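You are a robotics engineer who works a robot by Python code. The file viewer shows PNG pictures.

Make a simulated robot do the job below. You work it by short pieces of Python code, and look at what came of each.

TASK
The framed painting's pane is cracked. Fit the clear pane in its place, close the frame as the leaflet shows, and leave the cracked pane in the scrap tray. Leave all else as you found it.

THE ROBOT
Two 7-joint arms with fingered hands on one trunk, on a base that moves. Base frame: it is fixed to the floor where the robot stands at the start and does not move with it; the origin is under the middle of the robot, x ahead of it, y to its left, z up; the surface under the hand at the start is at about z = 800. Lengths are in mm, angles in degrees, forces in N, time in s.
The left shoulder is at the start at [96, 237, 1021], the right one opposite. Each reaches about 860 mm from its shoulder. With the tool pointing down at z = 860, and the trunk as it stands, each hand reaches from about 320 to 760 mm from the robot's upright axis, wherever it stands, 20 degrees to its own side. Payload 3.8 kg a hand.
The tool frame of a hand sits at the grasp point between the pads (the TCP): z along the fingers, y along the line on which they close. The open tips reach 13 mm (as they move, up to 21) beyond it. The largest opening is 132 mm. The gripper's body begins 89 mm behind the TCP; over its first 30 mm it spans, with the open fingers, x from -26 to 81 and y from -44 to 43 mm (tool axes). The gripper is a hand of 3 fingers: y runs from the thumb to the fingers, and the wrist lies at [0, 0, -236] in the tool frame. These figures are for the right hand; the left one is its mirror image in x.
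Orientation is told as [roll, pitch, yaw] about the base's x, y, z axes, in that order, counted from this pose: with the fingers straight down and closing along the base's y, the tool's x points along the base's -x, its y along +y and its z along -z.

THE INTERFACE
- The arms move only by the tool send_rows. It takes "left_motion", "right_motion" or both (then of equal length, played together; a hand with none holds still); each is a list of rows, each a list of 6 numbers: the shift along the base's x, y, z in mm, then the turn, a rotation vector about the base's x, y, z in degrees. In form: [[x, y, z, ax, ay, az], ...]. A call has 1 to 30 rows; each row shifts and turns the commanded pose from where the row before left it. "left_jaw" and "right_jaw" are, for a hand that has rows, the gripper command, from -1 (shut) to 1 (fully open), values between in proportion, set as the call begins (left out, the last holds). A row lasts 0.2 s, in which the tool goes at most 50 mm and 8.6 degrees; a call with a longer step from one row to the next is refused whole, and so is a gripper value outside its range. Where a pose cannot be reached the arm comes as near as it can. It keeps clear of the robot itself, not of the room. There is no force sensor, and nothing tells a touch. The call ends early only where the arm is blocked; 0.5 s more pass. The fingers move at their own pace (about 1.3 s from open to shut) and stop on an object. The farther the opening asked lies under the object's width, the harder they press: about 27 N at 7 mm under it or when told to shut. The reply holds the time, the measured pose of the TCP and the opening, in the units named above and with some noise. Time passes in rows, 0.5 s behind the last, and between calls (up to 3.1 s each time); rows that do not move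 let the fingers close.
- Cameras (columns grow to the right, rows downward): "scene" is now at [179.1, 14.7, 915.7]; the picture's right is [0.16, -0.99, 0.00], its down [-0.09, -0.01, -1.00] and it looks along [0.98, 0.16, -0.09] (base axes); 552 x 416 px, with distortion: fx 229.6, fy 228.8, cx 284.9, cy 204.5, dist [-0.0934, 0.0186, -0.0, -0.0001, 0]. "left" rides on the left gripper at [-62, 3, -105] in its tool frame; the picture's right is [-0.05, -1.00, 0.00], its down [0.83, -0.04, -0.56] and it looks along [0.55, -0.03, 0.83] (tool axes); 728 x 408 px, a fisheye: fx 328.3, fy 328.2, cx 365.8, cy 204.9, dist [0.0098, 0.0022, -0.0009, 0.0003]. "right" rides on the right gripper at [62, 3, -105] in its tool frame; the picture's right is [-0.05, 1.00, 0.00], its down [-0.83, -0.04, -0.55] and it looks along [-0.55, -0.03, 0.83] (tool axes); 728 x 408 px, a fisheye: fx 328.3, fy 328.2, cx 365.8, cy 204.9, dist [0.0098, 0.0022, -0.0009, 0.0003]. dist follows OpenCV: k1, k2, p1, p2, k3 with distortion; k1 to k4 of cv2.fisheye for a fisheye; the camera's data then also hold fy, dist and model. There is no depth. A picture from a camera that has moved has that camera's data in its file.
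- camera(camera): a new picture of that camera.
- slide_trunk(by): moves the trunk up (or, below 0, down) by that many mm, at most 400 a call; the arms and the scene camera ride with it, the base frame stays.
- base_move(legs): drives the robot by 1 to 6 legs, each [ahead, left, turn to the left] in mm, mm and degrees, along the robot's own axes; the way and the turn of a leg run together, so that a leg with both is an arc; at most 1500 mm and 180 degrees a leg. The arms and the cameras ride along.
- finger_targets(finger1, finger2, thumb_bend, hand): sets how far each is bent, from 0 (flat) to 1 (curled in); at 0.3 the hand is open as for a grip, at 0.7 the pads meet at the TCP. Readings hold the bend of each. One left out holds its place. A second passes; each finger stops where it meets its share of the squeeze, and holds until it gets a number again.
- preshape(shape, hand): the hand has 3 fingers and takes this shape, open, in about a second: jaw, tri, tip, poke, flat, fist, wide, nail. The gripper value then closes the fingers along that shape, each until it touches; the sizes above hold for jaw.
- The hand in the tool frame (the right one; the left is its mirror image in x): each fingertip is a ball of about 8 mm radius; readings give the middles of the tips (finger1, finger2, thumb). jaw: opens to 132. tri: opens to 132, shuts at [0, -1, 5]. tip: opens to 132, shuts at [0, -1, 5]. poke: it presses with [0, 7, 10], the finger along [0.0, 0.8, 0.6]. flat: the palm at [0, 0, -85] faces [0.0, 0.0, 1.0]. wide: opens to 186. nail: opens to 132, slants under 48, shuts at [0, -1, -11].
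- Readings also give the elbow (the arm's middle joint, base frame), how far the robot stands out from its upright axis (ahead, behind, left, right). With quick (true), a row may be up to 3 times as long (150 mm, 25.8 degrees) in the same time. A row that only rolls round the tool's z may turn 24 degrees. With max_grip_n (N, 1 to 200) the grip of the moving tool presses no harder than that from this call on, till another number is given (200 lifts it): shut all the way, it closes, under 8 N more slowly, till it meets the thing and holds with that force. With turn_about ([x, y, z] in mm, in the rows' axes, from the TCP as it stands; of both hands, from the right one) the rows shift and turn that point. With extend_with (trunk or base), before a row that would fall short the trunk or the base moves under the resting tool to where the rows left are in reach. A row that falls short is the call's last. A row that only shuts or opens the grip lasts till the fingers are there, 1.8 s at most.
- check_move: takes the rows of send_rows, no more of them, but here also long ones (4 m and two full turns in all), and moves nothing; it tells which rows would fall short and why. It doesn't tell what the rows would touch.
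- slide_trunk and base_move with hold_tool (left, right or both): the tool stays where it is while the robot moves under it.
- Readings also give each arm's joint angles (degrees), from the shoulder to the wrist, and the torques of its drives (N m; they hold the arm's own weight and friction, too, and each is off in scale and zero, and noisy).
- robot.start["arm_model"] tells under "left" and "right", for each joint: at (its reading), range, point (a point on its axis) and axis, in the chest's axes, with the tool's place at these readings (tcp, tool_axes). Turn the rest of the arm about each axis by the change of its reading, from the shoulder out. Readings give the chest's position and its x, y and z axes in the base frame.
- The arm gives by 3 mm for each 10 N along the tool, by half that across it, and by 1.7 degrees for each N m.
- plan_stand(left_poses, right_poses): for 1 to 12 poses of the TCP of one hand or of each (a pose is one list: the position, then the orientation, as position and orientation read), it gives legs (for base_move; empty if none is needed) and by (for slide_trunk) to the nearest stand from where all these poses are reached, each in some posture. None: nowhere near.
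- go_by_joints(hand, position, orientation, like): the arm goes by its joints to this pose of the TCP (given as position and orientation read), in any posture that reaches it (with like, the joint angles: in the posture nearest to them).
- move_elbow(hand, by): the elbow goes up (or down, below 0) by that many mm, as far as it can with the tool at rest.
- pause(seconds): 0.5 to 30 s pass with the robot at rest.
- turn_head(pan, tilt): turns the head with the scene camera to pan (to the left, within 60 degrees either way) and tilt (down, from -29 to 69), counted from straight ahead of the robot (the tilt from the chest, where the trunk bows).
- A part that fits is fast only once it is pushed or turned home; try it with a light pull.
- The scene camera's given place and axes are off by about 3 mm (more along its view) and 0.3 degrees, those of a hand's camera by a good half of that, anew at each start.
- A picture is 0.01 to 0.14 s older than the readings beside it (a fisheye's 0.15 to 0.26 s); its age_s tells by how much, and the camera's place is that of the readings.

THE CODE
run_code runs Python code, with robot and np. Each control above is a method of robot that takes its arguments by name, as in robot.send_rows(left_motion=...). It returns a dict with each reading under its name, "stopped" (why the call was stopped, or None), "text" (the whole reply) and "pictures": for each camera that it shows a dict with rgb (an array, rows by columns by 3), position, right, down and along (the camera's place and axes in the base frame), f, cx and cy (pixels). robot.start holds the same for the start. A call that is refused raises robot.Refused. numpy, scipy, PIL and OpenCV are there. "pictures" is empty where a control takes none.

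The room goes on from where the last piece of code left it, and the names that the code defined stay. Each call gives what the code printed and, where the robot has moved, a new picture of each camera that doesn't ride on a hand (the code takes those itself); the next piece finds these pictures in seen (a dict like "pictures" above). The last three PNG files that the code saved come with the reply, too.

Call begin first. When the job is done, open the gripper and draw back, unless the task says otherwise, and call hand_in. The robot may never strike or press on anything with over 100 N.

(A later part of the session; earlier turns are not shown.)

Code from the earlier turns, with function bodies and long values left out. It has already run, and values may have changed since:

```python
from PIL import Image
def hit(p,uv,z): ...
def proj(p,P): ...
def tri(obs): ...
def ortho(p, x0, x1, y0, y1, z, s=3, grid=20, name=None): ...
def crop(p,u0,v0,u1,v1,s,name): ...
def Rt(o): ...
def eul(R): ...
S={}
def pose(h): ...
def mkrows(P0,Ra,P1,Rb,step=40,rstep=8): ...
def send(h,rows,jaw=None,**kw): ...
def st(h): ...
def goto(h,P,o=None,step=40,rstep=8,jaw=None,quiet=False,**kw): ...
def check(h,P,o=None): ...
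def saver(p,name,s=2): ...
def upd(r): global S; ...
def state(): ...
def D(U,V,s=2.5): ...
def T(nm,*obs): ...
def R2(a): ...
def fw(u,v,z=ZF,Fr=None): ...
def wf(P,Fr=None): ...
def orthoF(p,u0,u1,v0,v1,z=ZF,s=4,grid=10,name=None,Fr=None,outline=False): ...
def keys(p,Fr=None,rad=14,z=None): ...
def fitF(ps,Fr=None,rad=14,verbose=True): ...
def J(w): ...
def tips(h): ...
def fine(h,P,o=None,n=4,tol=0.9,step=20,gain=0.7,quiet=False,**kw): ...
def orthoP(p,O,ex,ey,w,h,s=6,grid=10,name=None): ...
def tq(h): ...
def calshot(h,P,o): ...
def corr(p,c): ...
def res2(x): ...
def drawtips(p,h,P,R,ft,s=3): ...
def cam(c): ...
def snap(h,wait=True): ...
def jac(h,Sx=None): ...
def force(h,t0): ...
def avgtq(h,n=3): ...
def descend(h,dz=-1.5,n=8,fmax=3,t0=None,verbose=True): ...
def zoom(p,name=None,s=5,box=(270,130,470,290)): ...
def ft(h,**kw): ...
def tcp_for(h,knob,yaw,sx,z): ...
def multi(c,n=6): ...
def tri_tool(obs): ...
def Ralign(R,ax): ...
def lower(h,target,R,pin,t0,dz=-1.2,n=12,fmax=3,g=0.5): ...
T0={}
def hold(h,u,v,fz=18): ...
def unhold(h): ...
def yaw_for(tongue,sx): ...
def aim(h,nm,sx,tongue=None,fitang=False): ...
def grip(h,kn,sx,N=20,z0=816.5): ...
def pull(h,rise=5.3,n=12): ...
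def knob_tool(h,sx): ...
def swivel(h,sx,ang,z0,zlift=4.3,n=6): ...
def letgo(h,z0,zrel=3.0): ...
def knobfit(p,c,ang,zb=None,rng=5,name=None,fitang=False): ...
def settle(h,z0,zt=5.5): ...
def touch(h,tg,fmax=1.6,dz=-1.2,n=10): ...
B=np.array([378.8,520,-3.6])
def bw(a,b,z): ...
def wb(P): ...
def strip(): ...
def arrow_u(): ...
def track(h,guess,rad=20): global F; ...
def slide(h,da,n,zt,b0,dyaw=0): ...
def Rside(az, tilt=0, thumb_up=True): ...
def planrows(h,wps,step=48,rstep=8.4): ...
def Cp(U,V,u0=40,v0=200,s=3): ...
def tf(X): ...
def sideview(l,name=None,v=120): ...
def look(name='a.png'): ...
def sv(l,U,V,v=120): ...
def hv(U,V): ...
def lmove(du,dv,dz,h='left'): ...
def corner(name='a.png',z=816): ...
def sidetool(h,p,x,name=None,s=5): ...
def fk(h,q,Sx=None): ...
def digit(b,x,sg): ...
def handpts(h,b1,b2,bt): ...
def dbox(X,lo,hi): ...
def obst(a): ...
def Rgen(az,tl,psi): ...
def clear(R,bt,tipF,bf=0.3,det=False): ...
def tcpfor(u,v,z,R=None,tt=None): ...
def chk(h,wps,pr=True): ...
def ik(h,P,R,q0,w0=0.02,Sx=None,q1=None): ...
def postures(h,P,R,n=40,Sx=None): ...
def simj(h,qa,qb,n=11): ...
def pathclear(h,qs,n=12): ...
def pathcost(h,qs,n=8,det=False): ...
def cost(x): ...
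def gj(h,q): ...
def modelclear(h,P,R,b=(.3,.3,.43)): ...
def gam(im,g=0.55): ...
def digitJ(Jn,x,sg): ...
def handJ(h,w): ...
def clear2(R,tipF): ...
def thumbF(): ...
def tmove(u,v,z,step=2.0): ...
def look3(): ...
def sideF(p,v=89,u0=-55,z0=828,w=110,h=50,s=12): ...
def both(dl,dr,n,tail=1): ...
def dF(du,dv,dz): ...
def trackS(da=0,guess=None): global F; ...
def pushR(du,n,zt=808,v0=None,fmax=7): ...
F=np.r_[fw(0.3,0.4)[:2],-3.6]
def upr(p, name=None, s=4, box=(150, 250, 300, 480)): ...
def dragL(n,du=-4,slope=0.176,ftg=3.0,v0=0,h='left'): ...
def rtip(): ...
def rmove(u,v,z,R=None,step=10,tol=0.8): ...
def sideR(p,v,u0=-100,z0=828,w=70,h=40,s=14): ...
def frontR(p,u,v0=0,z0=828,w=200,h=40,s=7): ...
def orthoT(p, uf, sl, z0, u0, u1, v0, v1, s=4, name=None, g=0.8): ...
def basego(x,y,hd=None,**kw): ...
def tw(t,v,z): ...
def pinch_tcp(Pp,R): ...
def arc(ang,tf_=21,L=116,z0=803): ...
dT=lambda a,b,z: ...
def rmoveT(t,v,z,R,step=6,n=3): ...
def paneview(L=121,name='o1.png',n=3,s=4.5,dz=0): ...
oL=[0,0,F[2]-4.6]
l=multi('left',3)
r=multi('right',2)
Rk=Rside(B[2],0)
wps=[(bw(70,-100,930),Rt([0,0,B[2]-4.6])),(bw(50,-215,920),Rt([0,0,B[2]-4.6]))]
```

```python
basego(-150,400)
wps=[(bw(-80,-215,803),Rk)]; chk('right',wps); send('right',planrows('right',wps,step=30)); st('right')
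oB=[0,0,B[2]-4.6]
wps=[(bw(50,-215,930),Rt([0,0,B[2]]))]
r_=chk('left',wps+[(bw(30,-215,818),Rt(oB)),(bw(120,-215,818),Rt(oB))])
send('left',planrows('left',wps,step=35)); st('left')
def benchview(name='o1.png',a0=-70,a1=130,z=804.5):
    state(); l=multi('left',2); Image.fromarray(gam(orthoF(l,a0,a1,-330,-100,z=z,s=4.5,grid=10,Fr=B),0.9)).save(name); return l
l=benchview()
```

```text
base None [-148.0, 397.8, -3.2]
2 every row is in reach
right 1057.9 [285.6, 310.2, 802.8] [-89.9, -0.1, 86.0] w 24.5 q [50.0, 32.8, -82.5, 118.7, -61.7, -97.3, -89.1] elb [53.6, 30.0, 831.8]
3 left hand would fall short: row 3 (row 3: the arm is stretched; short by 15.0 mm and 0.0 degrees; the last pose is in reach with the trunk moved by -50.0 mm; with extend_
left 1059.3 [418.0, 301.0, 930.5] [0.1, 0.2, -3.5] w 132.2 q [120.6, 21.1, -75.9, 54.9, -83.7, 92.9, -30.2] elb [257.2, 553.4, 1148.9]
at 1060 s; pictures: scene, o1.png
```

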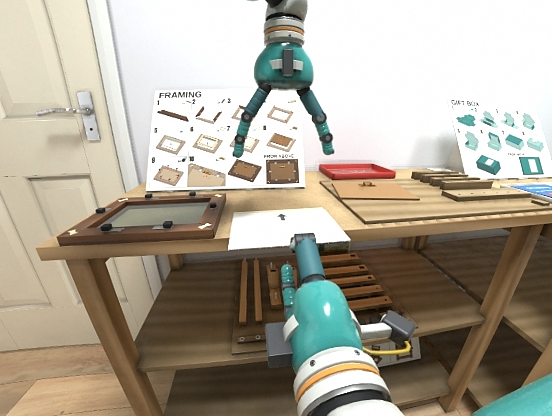

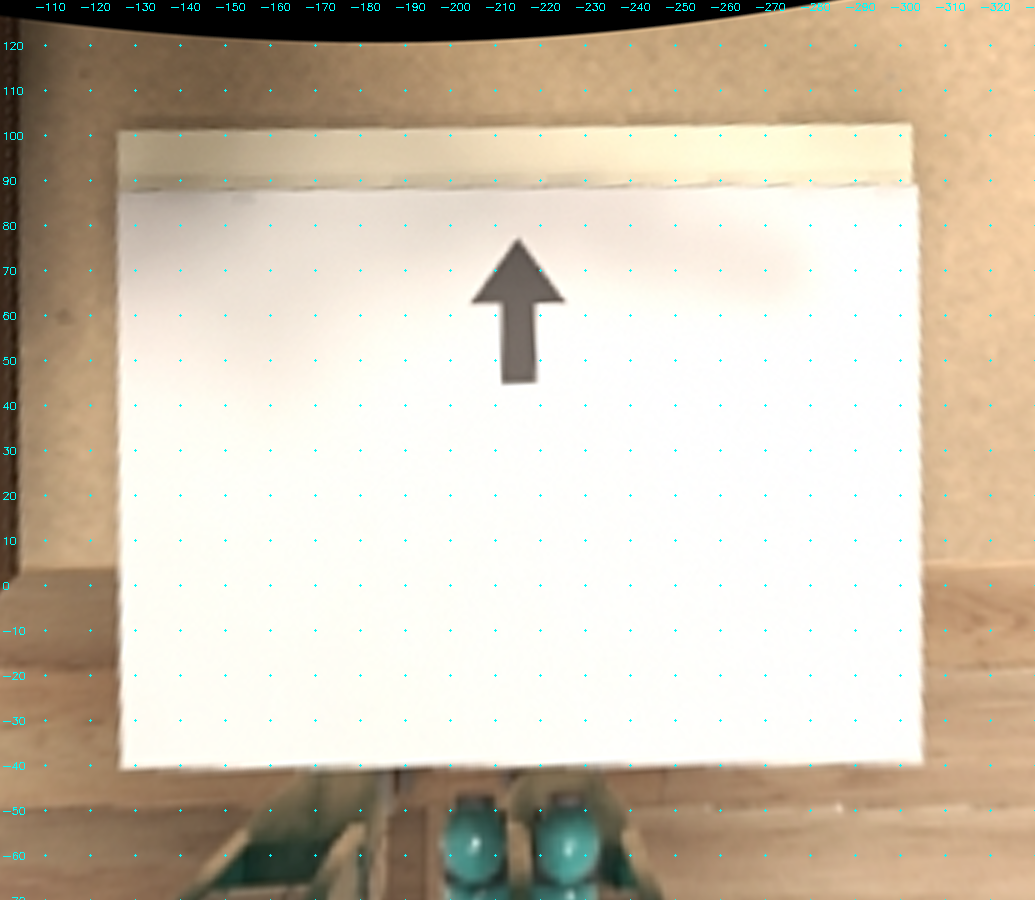

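```python
def dragB(n,da,b0,ftg=2.0,h='left'):
    for i in range(n):
        f=force(h,T0[h]); P=wb(pose(h)[0])
        d=np.r_[R2(B[2])@[da,0.3*(b0-P[1])],np.clip(0.2*(f[2]-ftg),-0.7,0.7)]
        send(h,[list(np.r_[d/2,0,0,0])]*2+[[0]*6]); print(np.r_[wb(pose(h)[0]),pose(h)[0][2]].round(1),force(h,T0[h]).round(1))
goto('left',bw(28,-215,840),oB,step=25,quiet=True); fine('left',bw(28,-215,824),oB,step=6)
touch('left',bw(28,-215,818),fmax=1.4,dz=-1.0,n=12)
dragB(8,5,-215)
l=benchview(a1=130)
```

```text
left 1064.1 [393.3, 303.5, 824.3] [0.3, -0.3, -8.0] w 132.2 q [111.3, 21.8, -80.2, 64.6, -89.5, 83.7, -28.2] elb [262.4, 569.6, 1096.6]
touch [393.7, 304.1, 815.6] [-0.08  0.16  1.52] err [0.46 0.43]
[  30.8 -217.   815.1] [-0.9  0.4  2.5]
[  37.  -214.8  815.3] [-0.8  0.1  2.7]
[  43.4 -214.5  814.9] [-1.   0.1  1.9]
[  46.9 -213.7  815.6] [-1.1 -0.2  4. ]
[  52.5 -214.3  815.7] [-1.2 -0.2  3. ]
[  55.6 -215.2  816.2] [-0.9  0.   2. ]
[  61.3 -215.1  815.9] [-0.7  0.   2.4]
[  66.5 -215.7  816.7] [-0.9 -0.5  1.8]
at 1078 s; pictures: scene, o1.png
```

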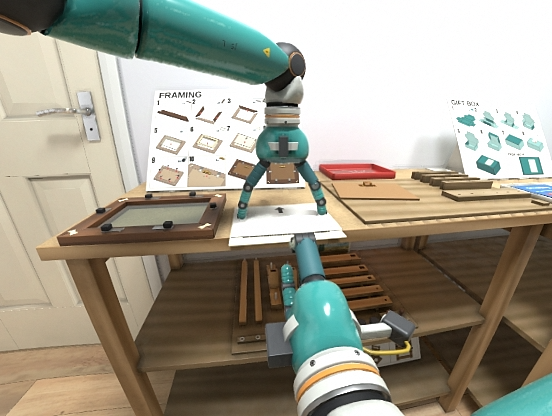

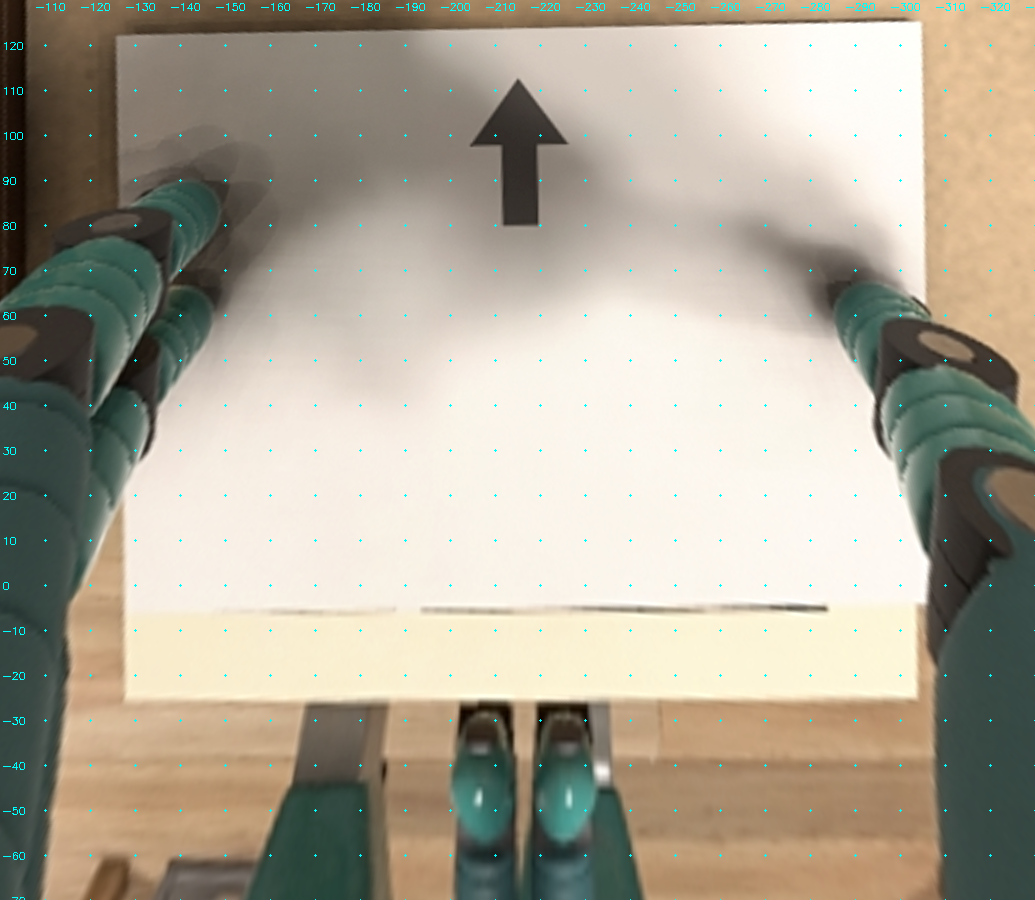

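```python
dragB(3,5,-215)
fine('right',bw(-45,-215,801.8),Rk,step=12); r0=snap('right')
fine('right',bw(-19.8,-215.3,801.8),Rk,step=6); r1=snap('right'); print(wb(pose('right')[0]))
Image.fromarray(np.vstack([upr(r0,None,3.5,(0,300,408,440)),upr(r1,None,3.5,(0,300,408,440))])).save('r.png')
l=benchview()
```

```text
[  72.1 -214.7  817.3] [-0.5 -0.4  2.1]
[  78.5 -214.3  817.5] [-1.  -0.2  1.3]
[  82.2 -215.4  815.8] [-1.1 -0.1  1.3]
right 1082.4 [319.8, 308.6, 801.6] [-90.0, 0.4, 86.6] w 24.5 q [52.3, 33.7, -79.6, 115.7, -57.8, -93.1, -87.5] elb [66.7, 29.9, 843.2]
right 1085.5 [345.9, 306.4, 802.4] [-89.8, -0.1, 86.3] w 24.5 q [53.9, 33.9, -77.1, 113.0, -55.0, -90.3, -86.0] elb [76.8, 25.8, 846.4]
[ -19.42 -215.24]
at 1087 s; pictures: scene, r.png, o1.png
```

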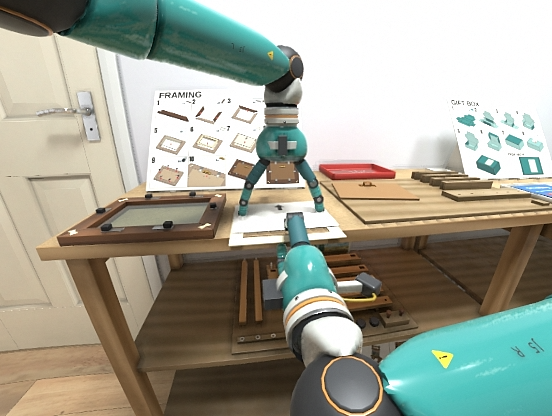

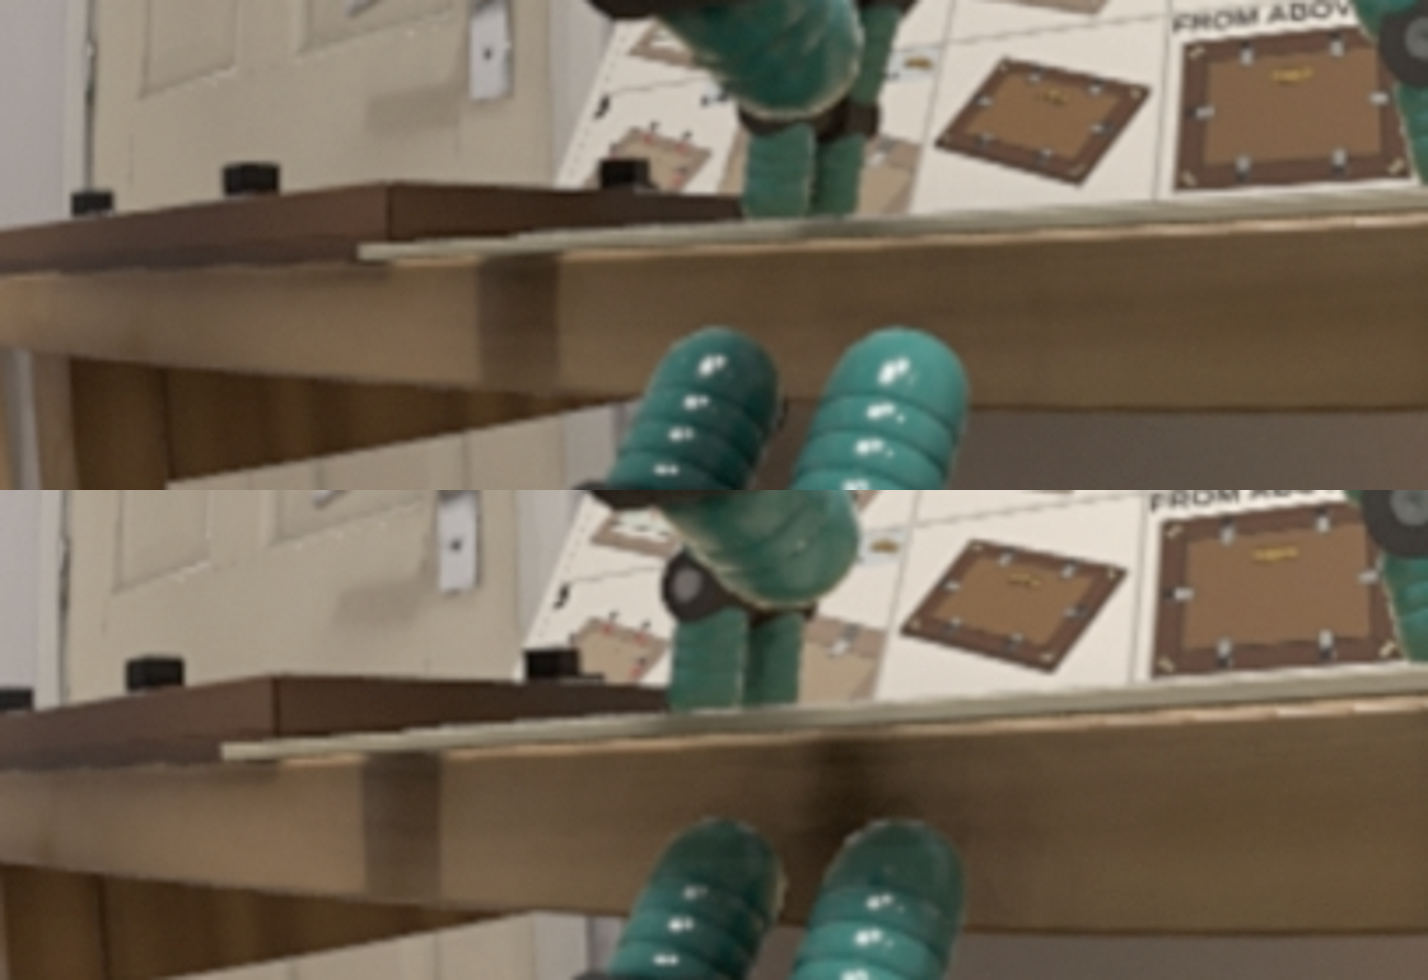

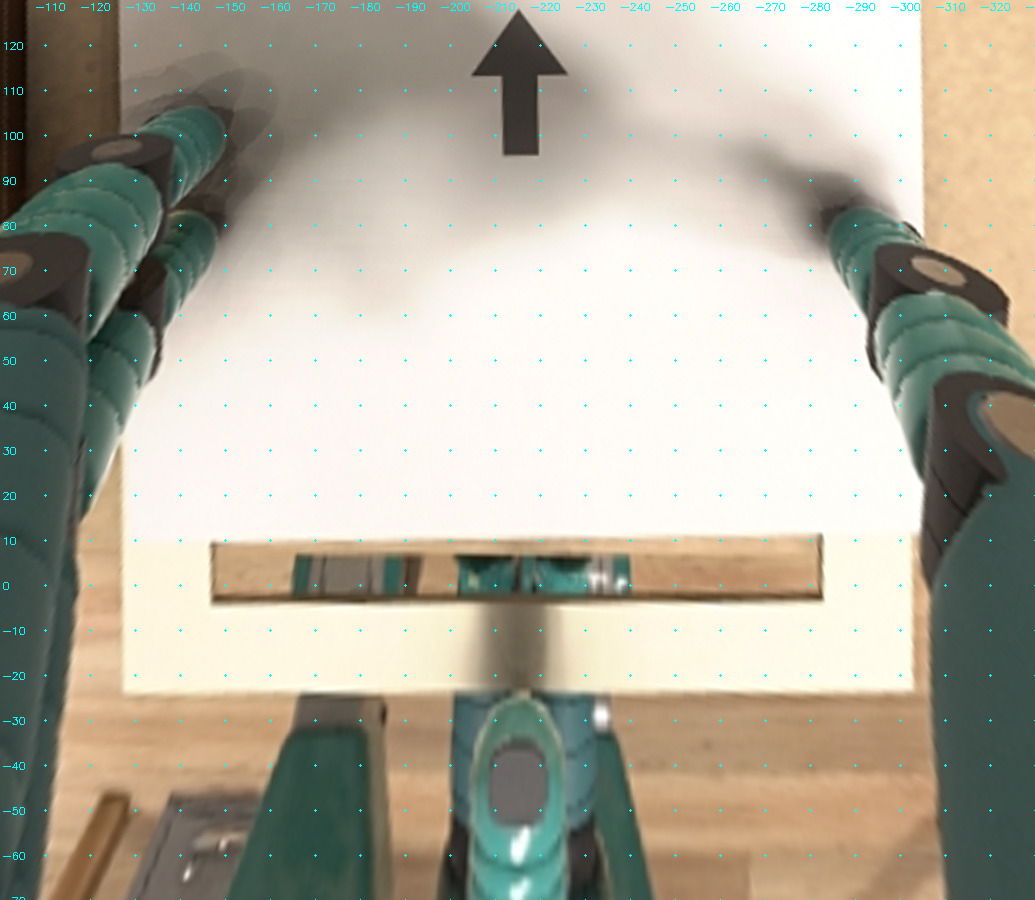

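```python
send('right',[[0,0,-0.4,0,0,0]]*2+[[0]*6],jaw=J(10)); send('right',[[0]*6]*6,jaw=-1,max_grip_n=20); print(S['right_fingertips'])
def keepL(ftg=1.8,h='left'):
    f=force(h,T0[h]); send(h,[[0,0,float(np.clip(0.35*(f[2]-ftg),-0.9,0.9)),0,0,0],[0]*6]); return force(h,T0[h])
T0['right']=avgtq('right',1)
for i in range(4):
    fl=keepL()
    P=pose('right')[0]; d=np.r_[R2(B[2])@[-15,0.5*(-215-wb(P)[1])],0.5*(802-P[2])]
    send('right',[list(np.r_[d/3,0,0,0])]*3+[[0]*6]); print(wb(pose('right')[0]).round(1),pose('right')[0][2],force('right',T0['right']).round(1),fl.round(1))
l=benchview(a0=-100,a1=150)
```

```text
[[12.1, 5.7, 4.0], [-12.8, 5.6, 5.2], [0.1, -7.0, 3.2]]
[ -35.2 -212.4] 800.6 [ 1.1  0.5 -0.5] [-0.4 -0.9  1.7]
[ -49.8 -215.6] 801.3 [ 2.3 -0.2 -0.7] [-1.  -0.3  2. ]
[ -64.3 -216.9] 803.6 [ 3.7  0.  -0.5] [-1.  -0.5  1.3]
[ -78.3 -215.2] 800.6 [ 5.1  0.3 -0.6] [-0.3 -0.3  0.8]
at 1099 s; pictures: scene, o1.png
```

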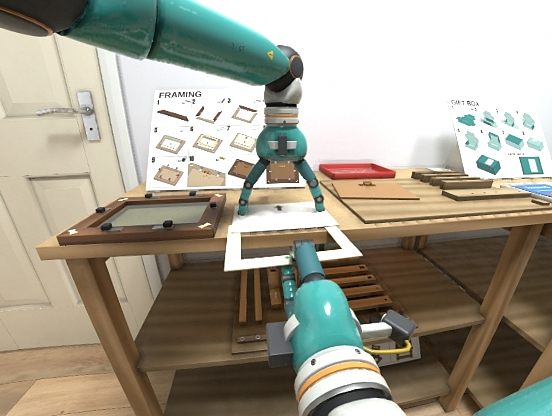

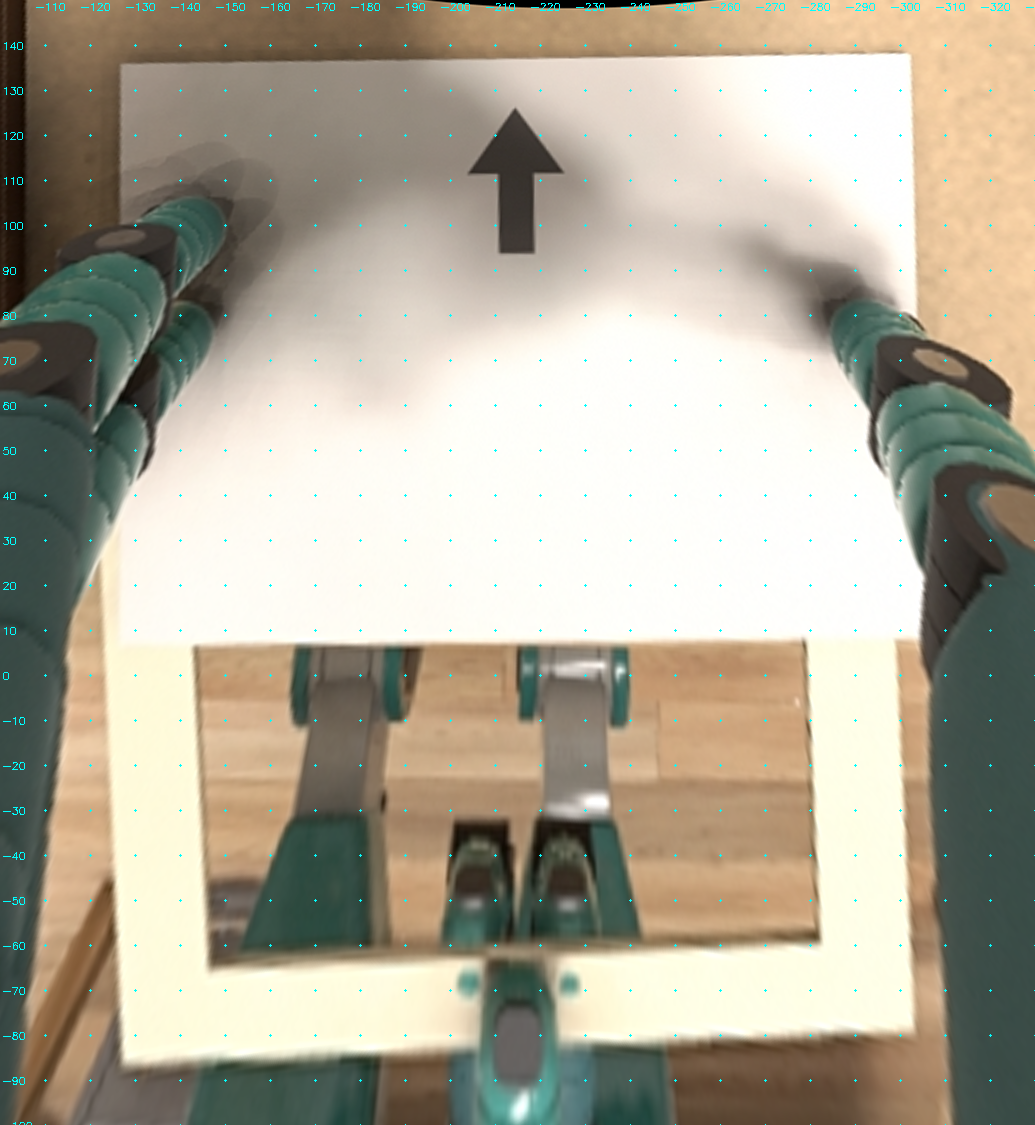

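```python
for i in range(3):
    fl=keepL()
    P=pose('right')[0]; d=np.r_[R2(B[2])@[-16,0.3*(-215-wb(P)[1])],0.5*(802-P[2])]
    send('right',[list(np.r_[d/4,0,0,0])]*4+[[0]*6]); print(wb(pose('right')[0]).round(1),pose('right')[0][2],fl.round(1))
l=benchview(a0=-140,a1=150); r=cam('right'); upr(r,'r.png',3.5,(0,280,408,460));
```

```text
[ -95.3 -215.9] 802.7 [-1.  -1.   0.8]
[-111.1 -216. ] 802.0 [-0.7 -1.3  1. ]
[-128.5 -215. ] 801.9 [-0.4 -0.9  2.2]
at 1105 s; pictures: scene, o1.png, r.png
```

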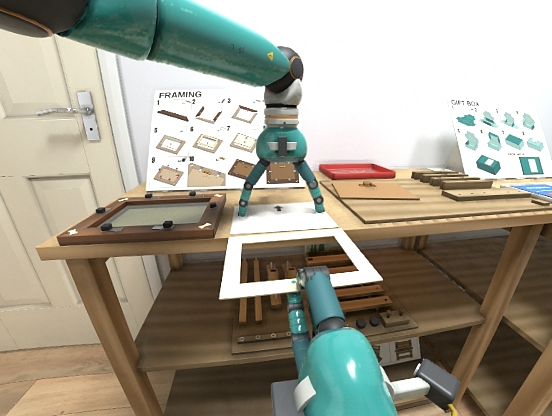

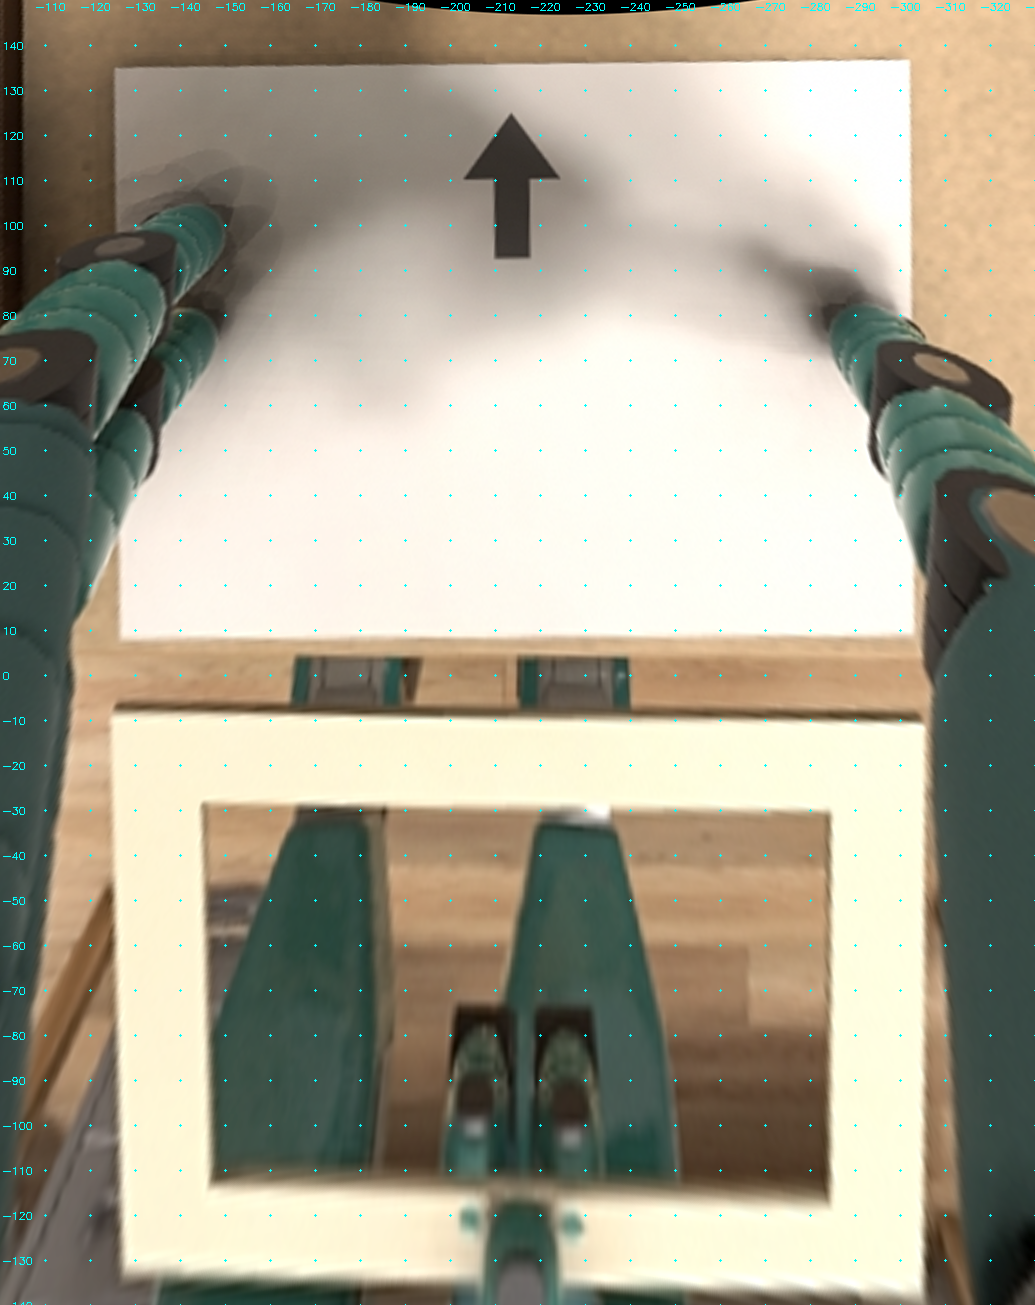

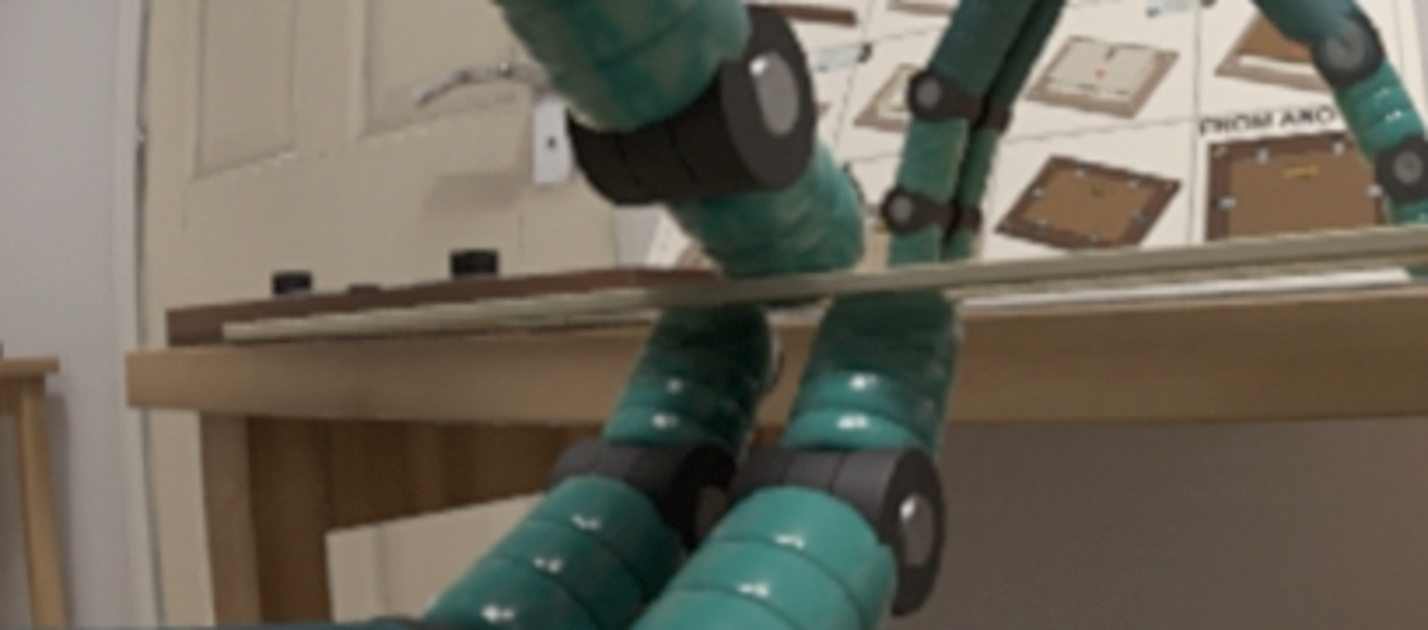

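```python
goto('right',bw(-125,-215,875),Rside(B[2],-10),step=12,rstep=2.5)
dragB(7,-5,-215)
send('left',[[0,0,5,0,0,0]]*2+[[0,0,25,0,0,0]]*4+[[0]*6])
l=benchview(a0=-70,a1=130,z=802.5)
```

```text
right 1106.6 [240.1, 312.4, 860.0] [-82.4, -0.1, 86.4] w 0.1 q [41.3, 29.0, -74.6, 136.9, -60.9, -99.1, -111.0] elb [9.7, 41.9, 803.9]
[  78.3 -214.9  814.4] [ 0.3 -0.7  1.1]
[  73.5 -216.   814.8] [ 1.  -0.8  1.8]
[  68.  -215.9  814.8] [-0.2 -0.6  2.1]
[  64.  -214.   813.6] [ 0.8 -0.3  2. ]
[  57.  -215.6  814.3] [ 0.1 -0.3  0.6]
[  52.  -215.7  814.7] [-0.1 -0.2 -0. ]
[  47.2 -214.1  814.3] [ 0.4 -0.2  0.9]
at 1114 s; pictures: scene, o1.png
```

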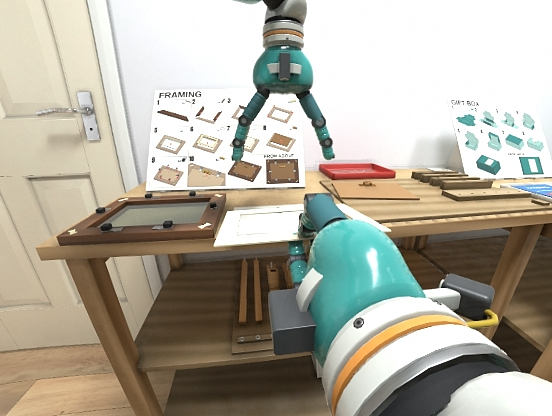

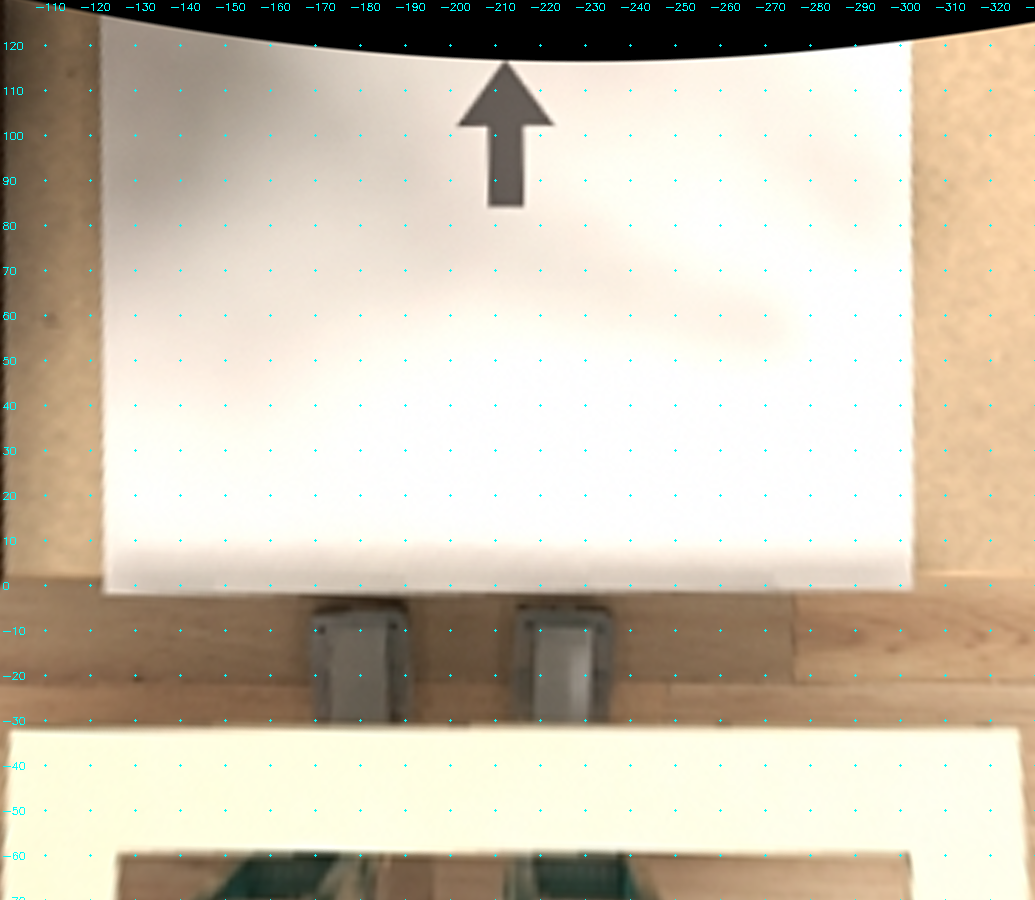

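```python
goto('left',bw(65,-212,840),oB,step=25,quiet=True); fine('left',bw(65,-212,821),oB,step=6)
touch('left',bw(65,-212,815),fmax=3.5,dz=-1.2,n=12)
dragB(5,-5,-212,ftg=5)
l=benchview(a0=-70,a1=130,z=802.5)
```

```text
left 1118.7 [430.6, 304.2, 820.9] [-0.2, 0.2, -8.4] w 131.6 q [111.5, 17.6, -79.6, 50.9, -88.8, 83.9, -38.3] elb [257.4, 545.8, 1089.0]
touch [431.2, 304.2, 814.5] [-0.02 -0.49  4.2 ] err [ 0.84 -0.14]
[  59.8 -211.3  813.8] [ 0.8 -0.2  4.3]
[  56.3 -212.1  814.8] [1.6 0.3 4.6]
[  50.3 -212.   814.4] [1.8 0.1 5.5]
[  46.1 -211.2  813.8] [0.8 0.2 4.3]
[  40.8 -211.9  814.5] [2.  0.1 5.3]
at 1129 s; pictures: scene, o1.png
```

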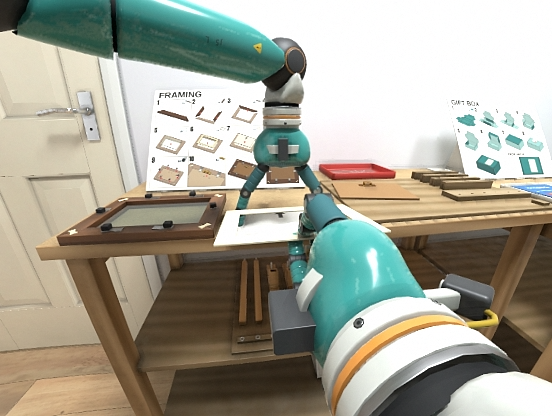

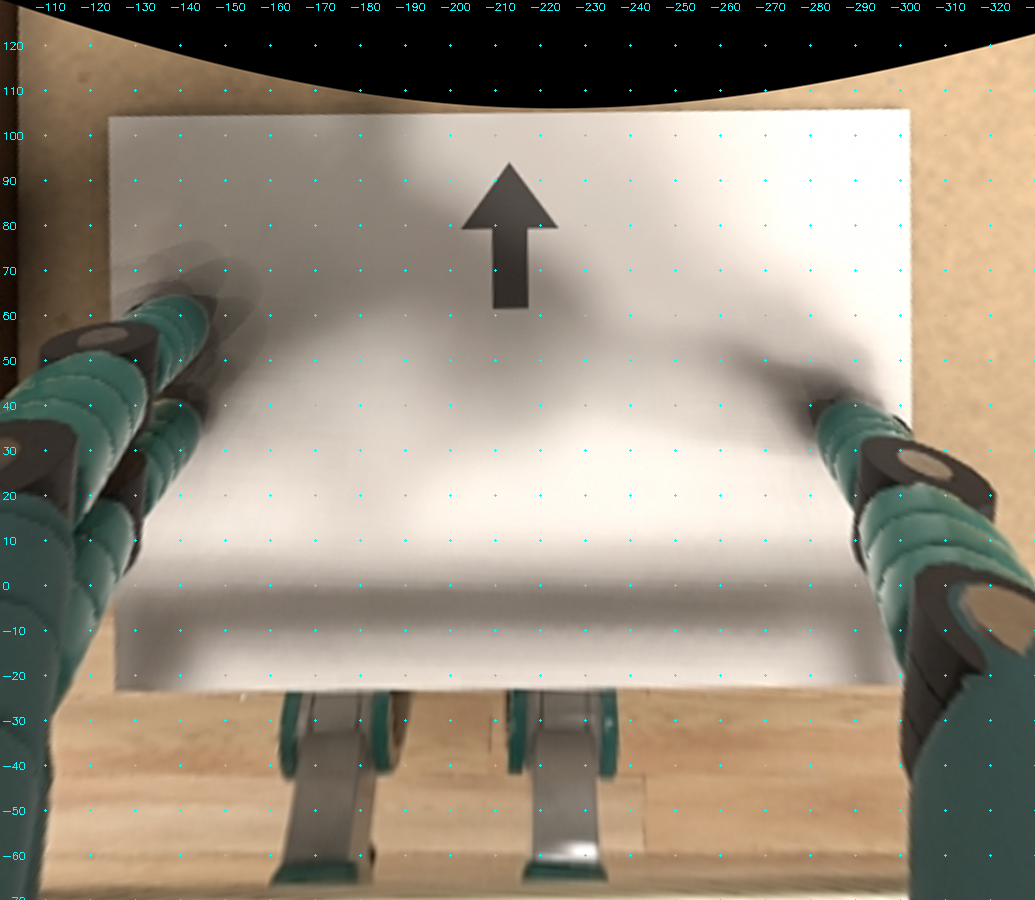

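```python
dragB(1,-3.5,-212,ftg=5)
send('left',[[0,0,5,0,0,0]]*2+[[0,0,25,0,0,0]]*5+[[0]*6])
goto('right',bw(-60,-215,885),Rside(B[2],-12),step=15,rstep=2.5)
basego(-150,545)
wps=[(fw(10,0,960),Rt([0,0,F[2]]))]; chk('left',wps); send('left',planrows('left',wps))
Rf=Rside(F[2],-14)
wps=[(fw(-112,0,880),Rf,18),(fw(-108,0,856),Rf,8)]
r_=chk('right',[w[:2] for w in wps]+[(fw(-108,0,835),Rf)])
if 'every row' in r_['text']:
    send('right',planrows('right',wps,rstep=3.5)); st('right')
    l=paneview(); r=multi('right',2); upr(r,'r.png',3.5,(0,280,408,460));
```

```text
[  36.3 -211.9  813. ] [1.2 0.3 5.6]
right 1133.5 [304.8, 311.0, 884.3] [-78.1, 0.0, 86.7] w 0.1 q [45.0, 27.2, -59.2, 136.2, -44.3, -94.7, -117.9] elb [38.5, 51.4, 812.2]
base None [-152.2, 545.1, -3.3]
1 every row is in reach
3 every row is in reach
right 1139.4 [367.0, 539.1, 855.9] [-76.3, -0.2, 86.2] w 0.1 q [53.0, 14.1, -57.9, 114.1, -41.6, -90.1, -114.0] elb [74.1, 278.2, 817.3]
tcp [-106.3   -0.7  856.2] [-76.3, -0.3, 86.2] far 11.3 828.5
at 1140 s; pictures: scene, o1.png, r.png
```

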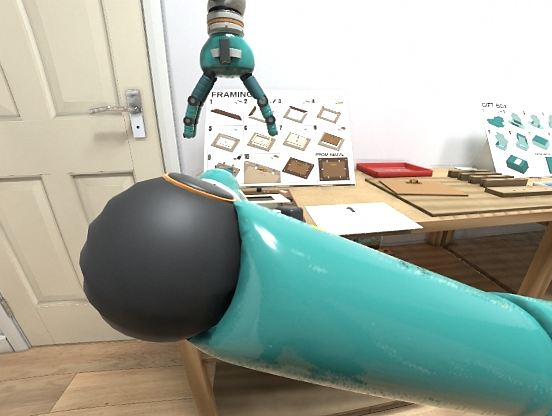

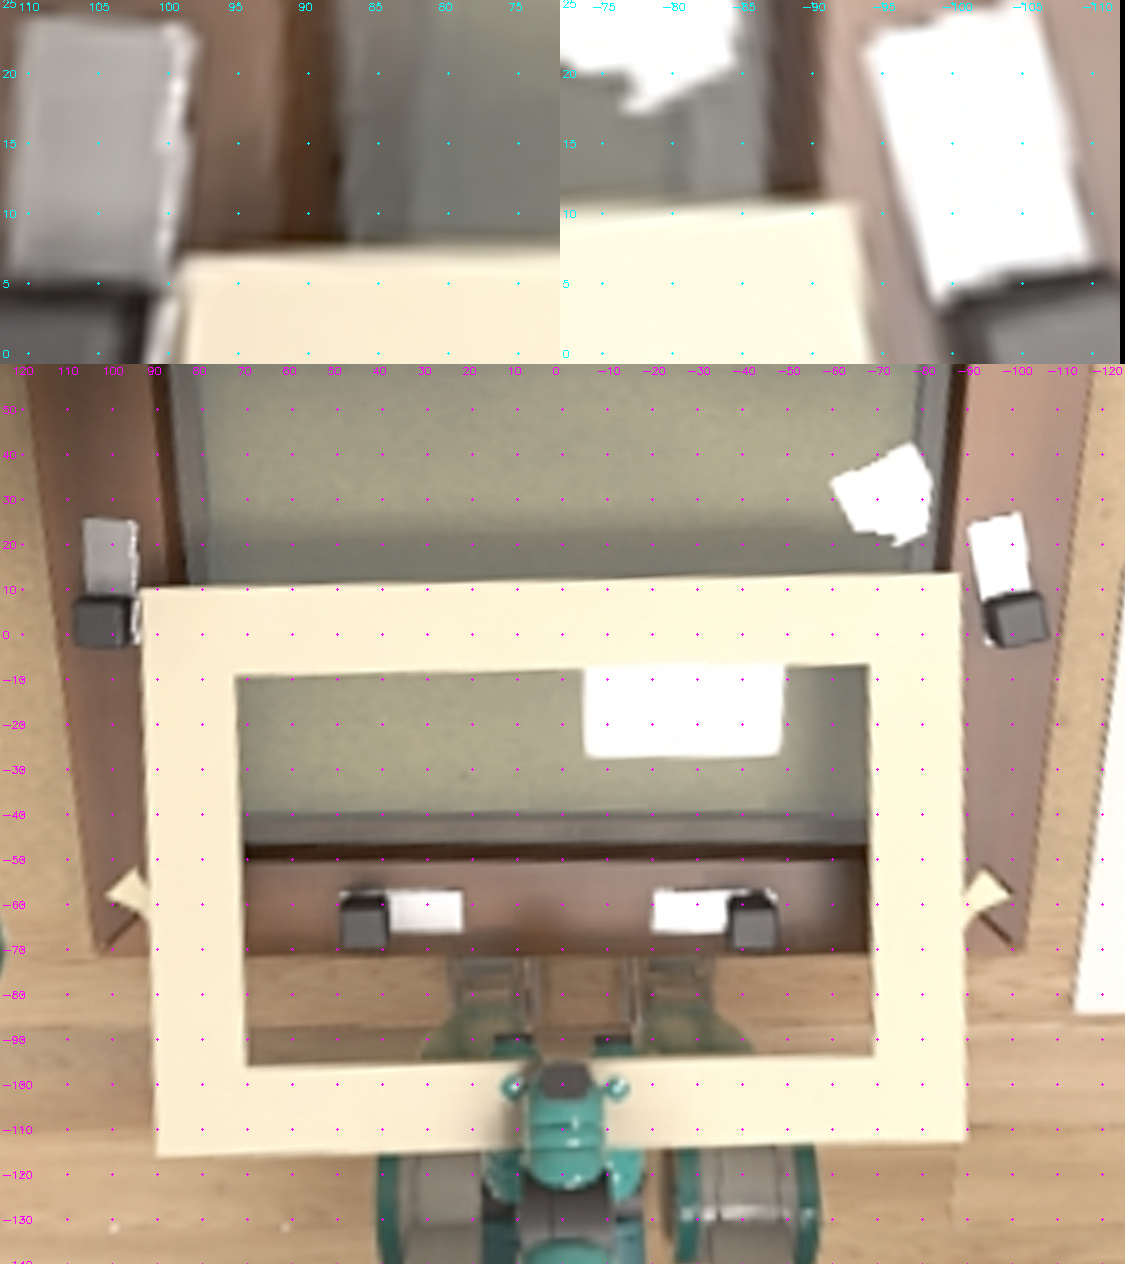

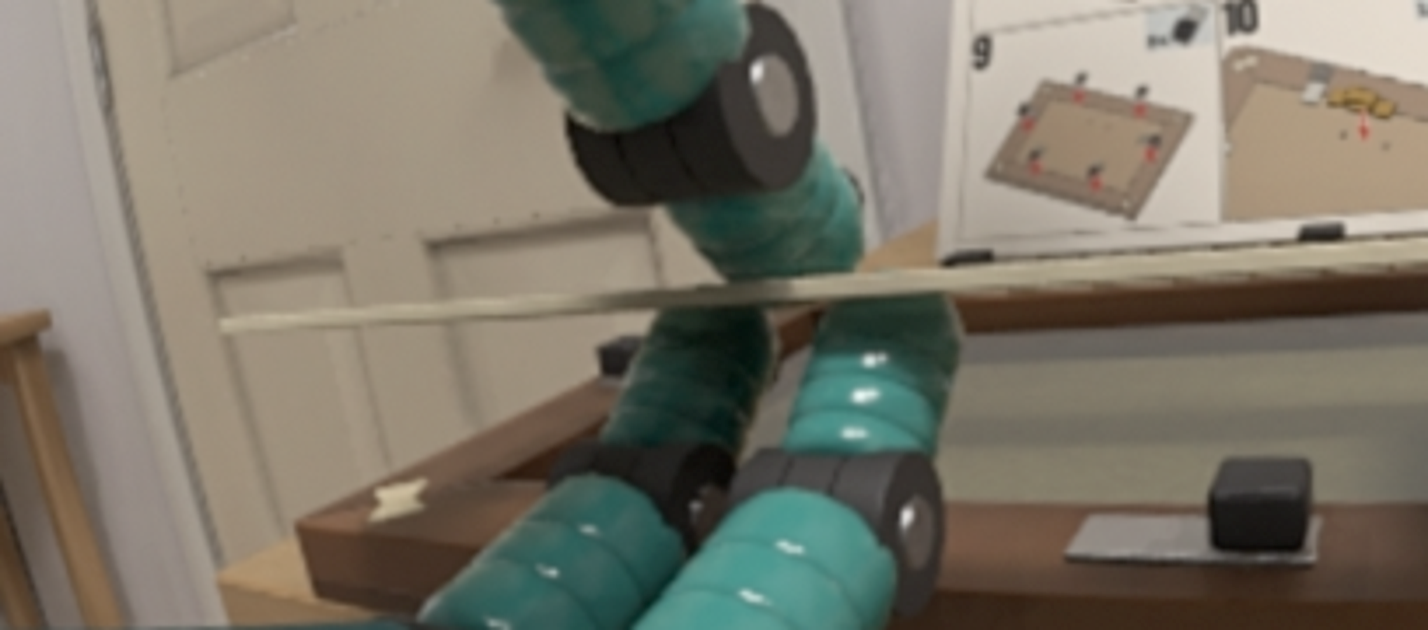

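```python
def arcF(ang,uf=37,L=118,z0=807.2,v=0): return fw(uf-L*np.cos(np.radians(ang)),v,z0+1+L*np.sin(np.radians(ang)))
yawM=F[2]-1.0
R30=Rside(yawM,-30)
wps=[(pinch_tcp(arcF(28)+[-10,0,25],R30),R30,10),(pinch_tcp(arcF(28)+[0,0,13],R30),R30,5)]
r_=chk('right',[w[:2] for w in wps]+[(pinch_tcp(arcF(13),Rside(yawM,-35)),Rside(yawM,-35))])
send('right',planrows('right',wps,rstep=2.5)); fine('right',wps[-1][0],R30)
l=paneview(L=122.6,dz=4); r=multi('right',2); upr(r,'r.png',3.5,(0,280,408,460));
```

```text
3 every row is in reach
right 1145.4 [401.5, 536.4, 878.6] [-60.0, 0.2, 84.7] w 0.1 q [60.7, 8.5, -43.6, 111.7, -21.9, -99.4, -126.3] elb [111.6, 317.8, 840.9]
tcp [-71.4  -1.3 878.6] [-60.0, 0.2, 84.7] far 34.8 822.3
at 1146 s; pictures: scene, o1.png, r.png
```

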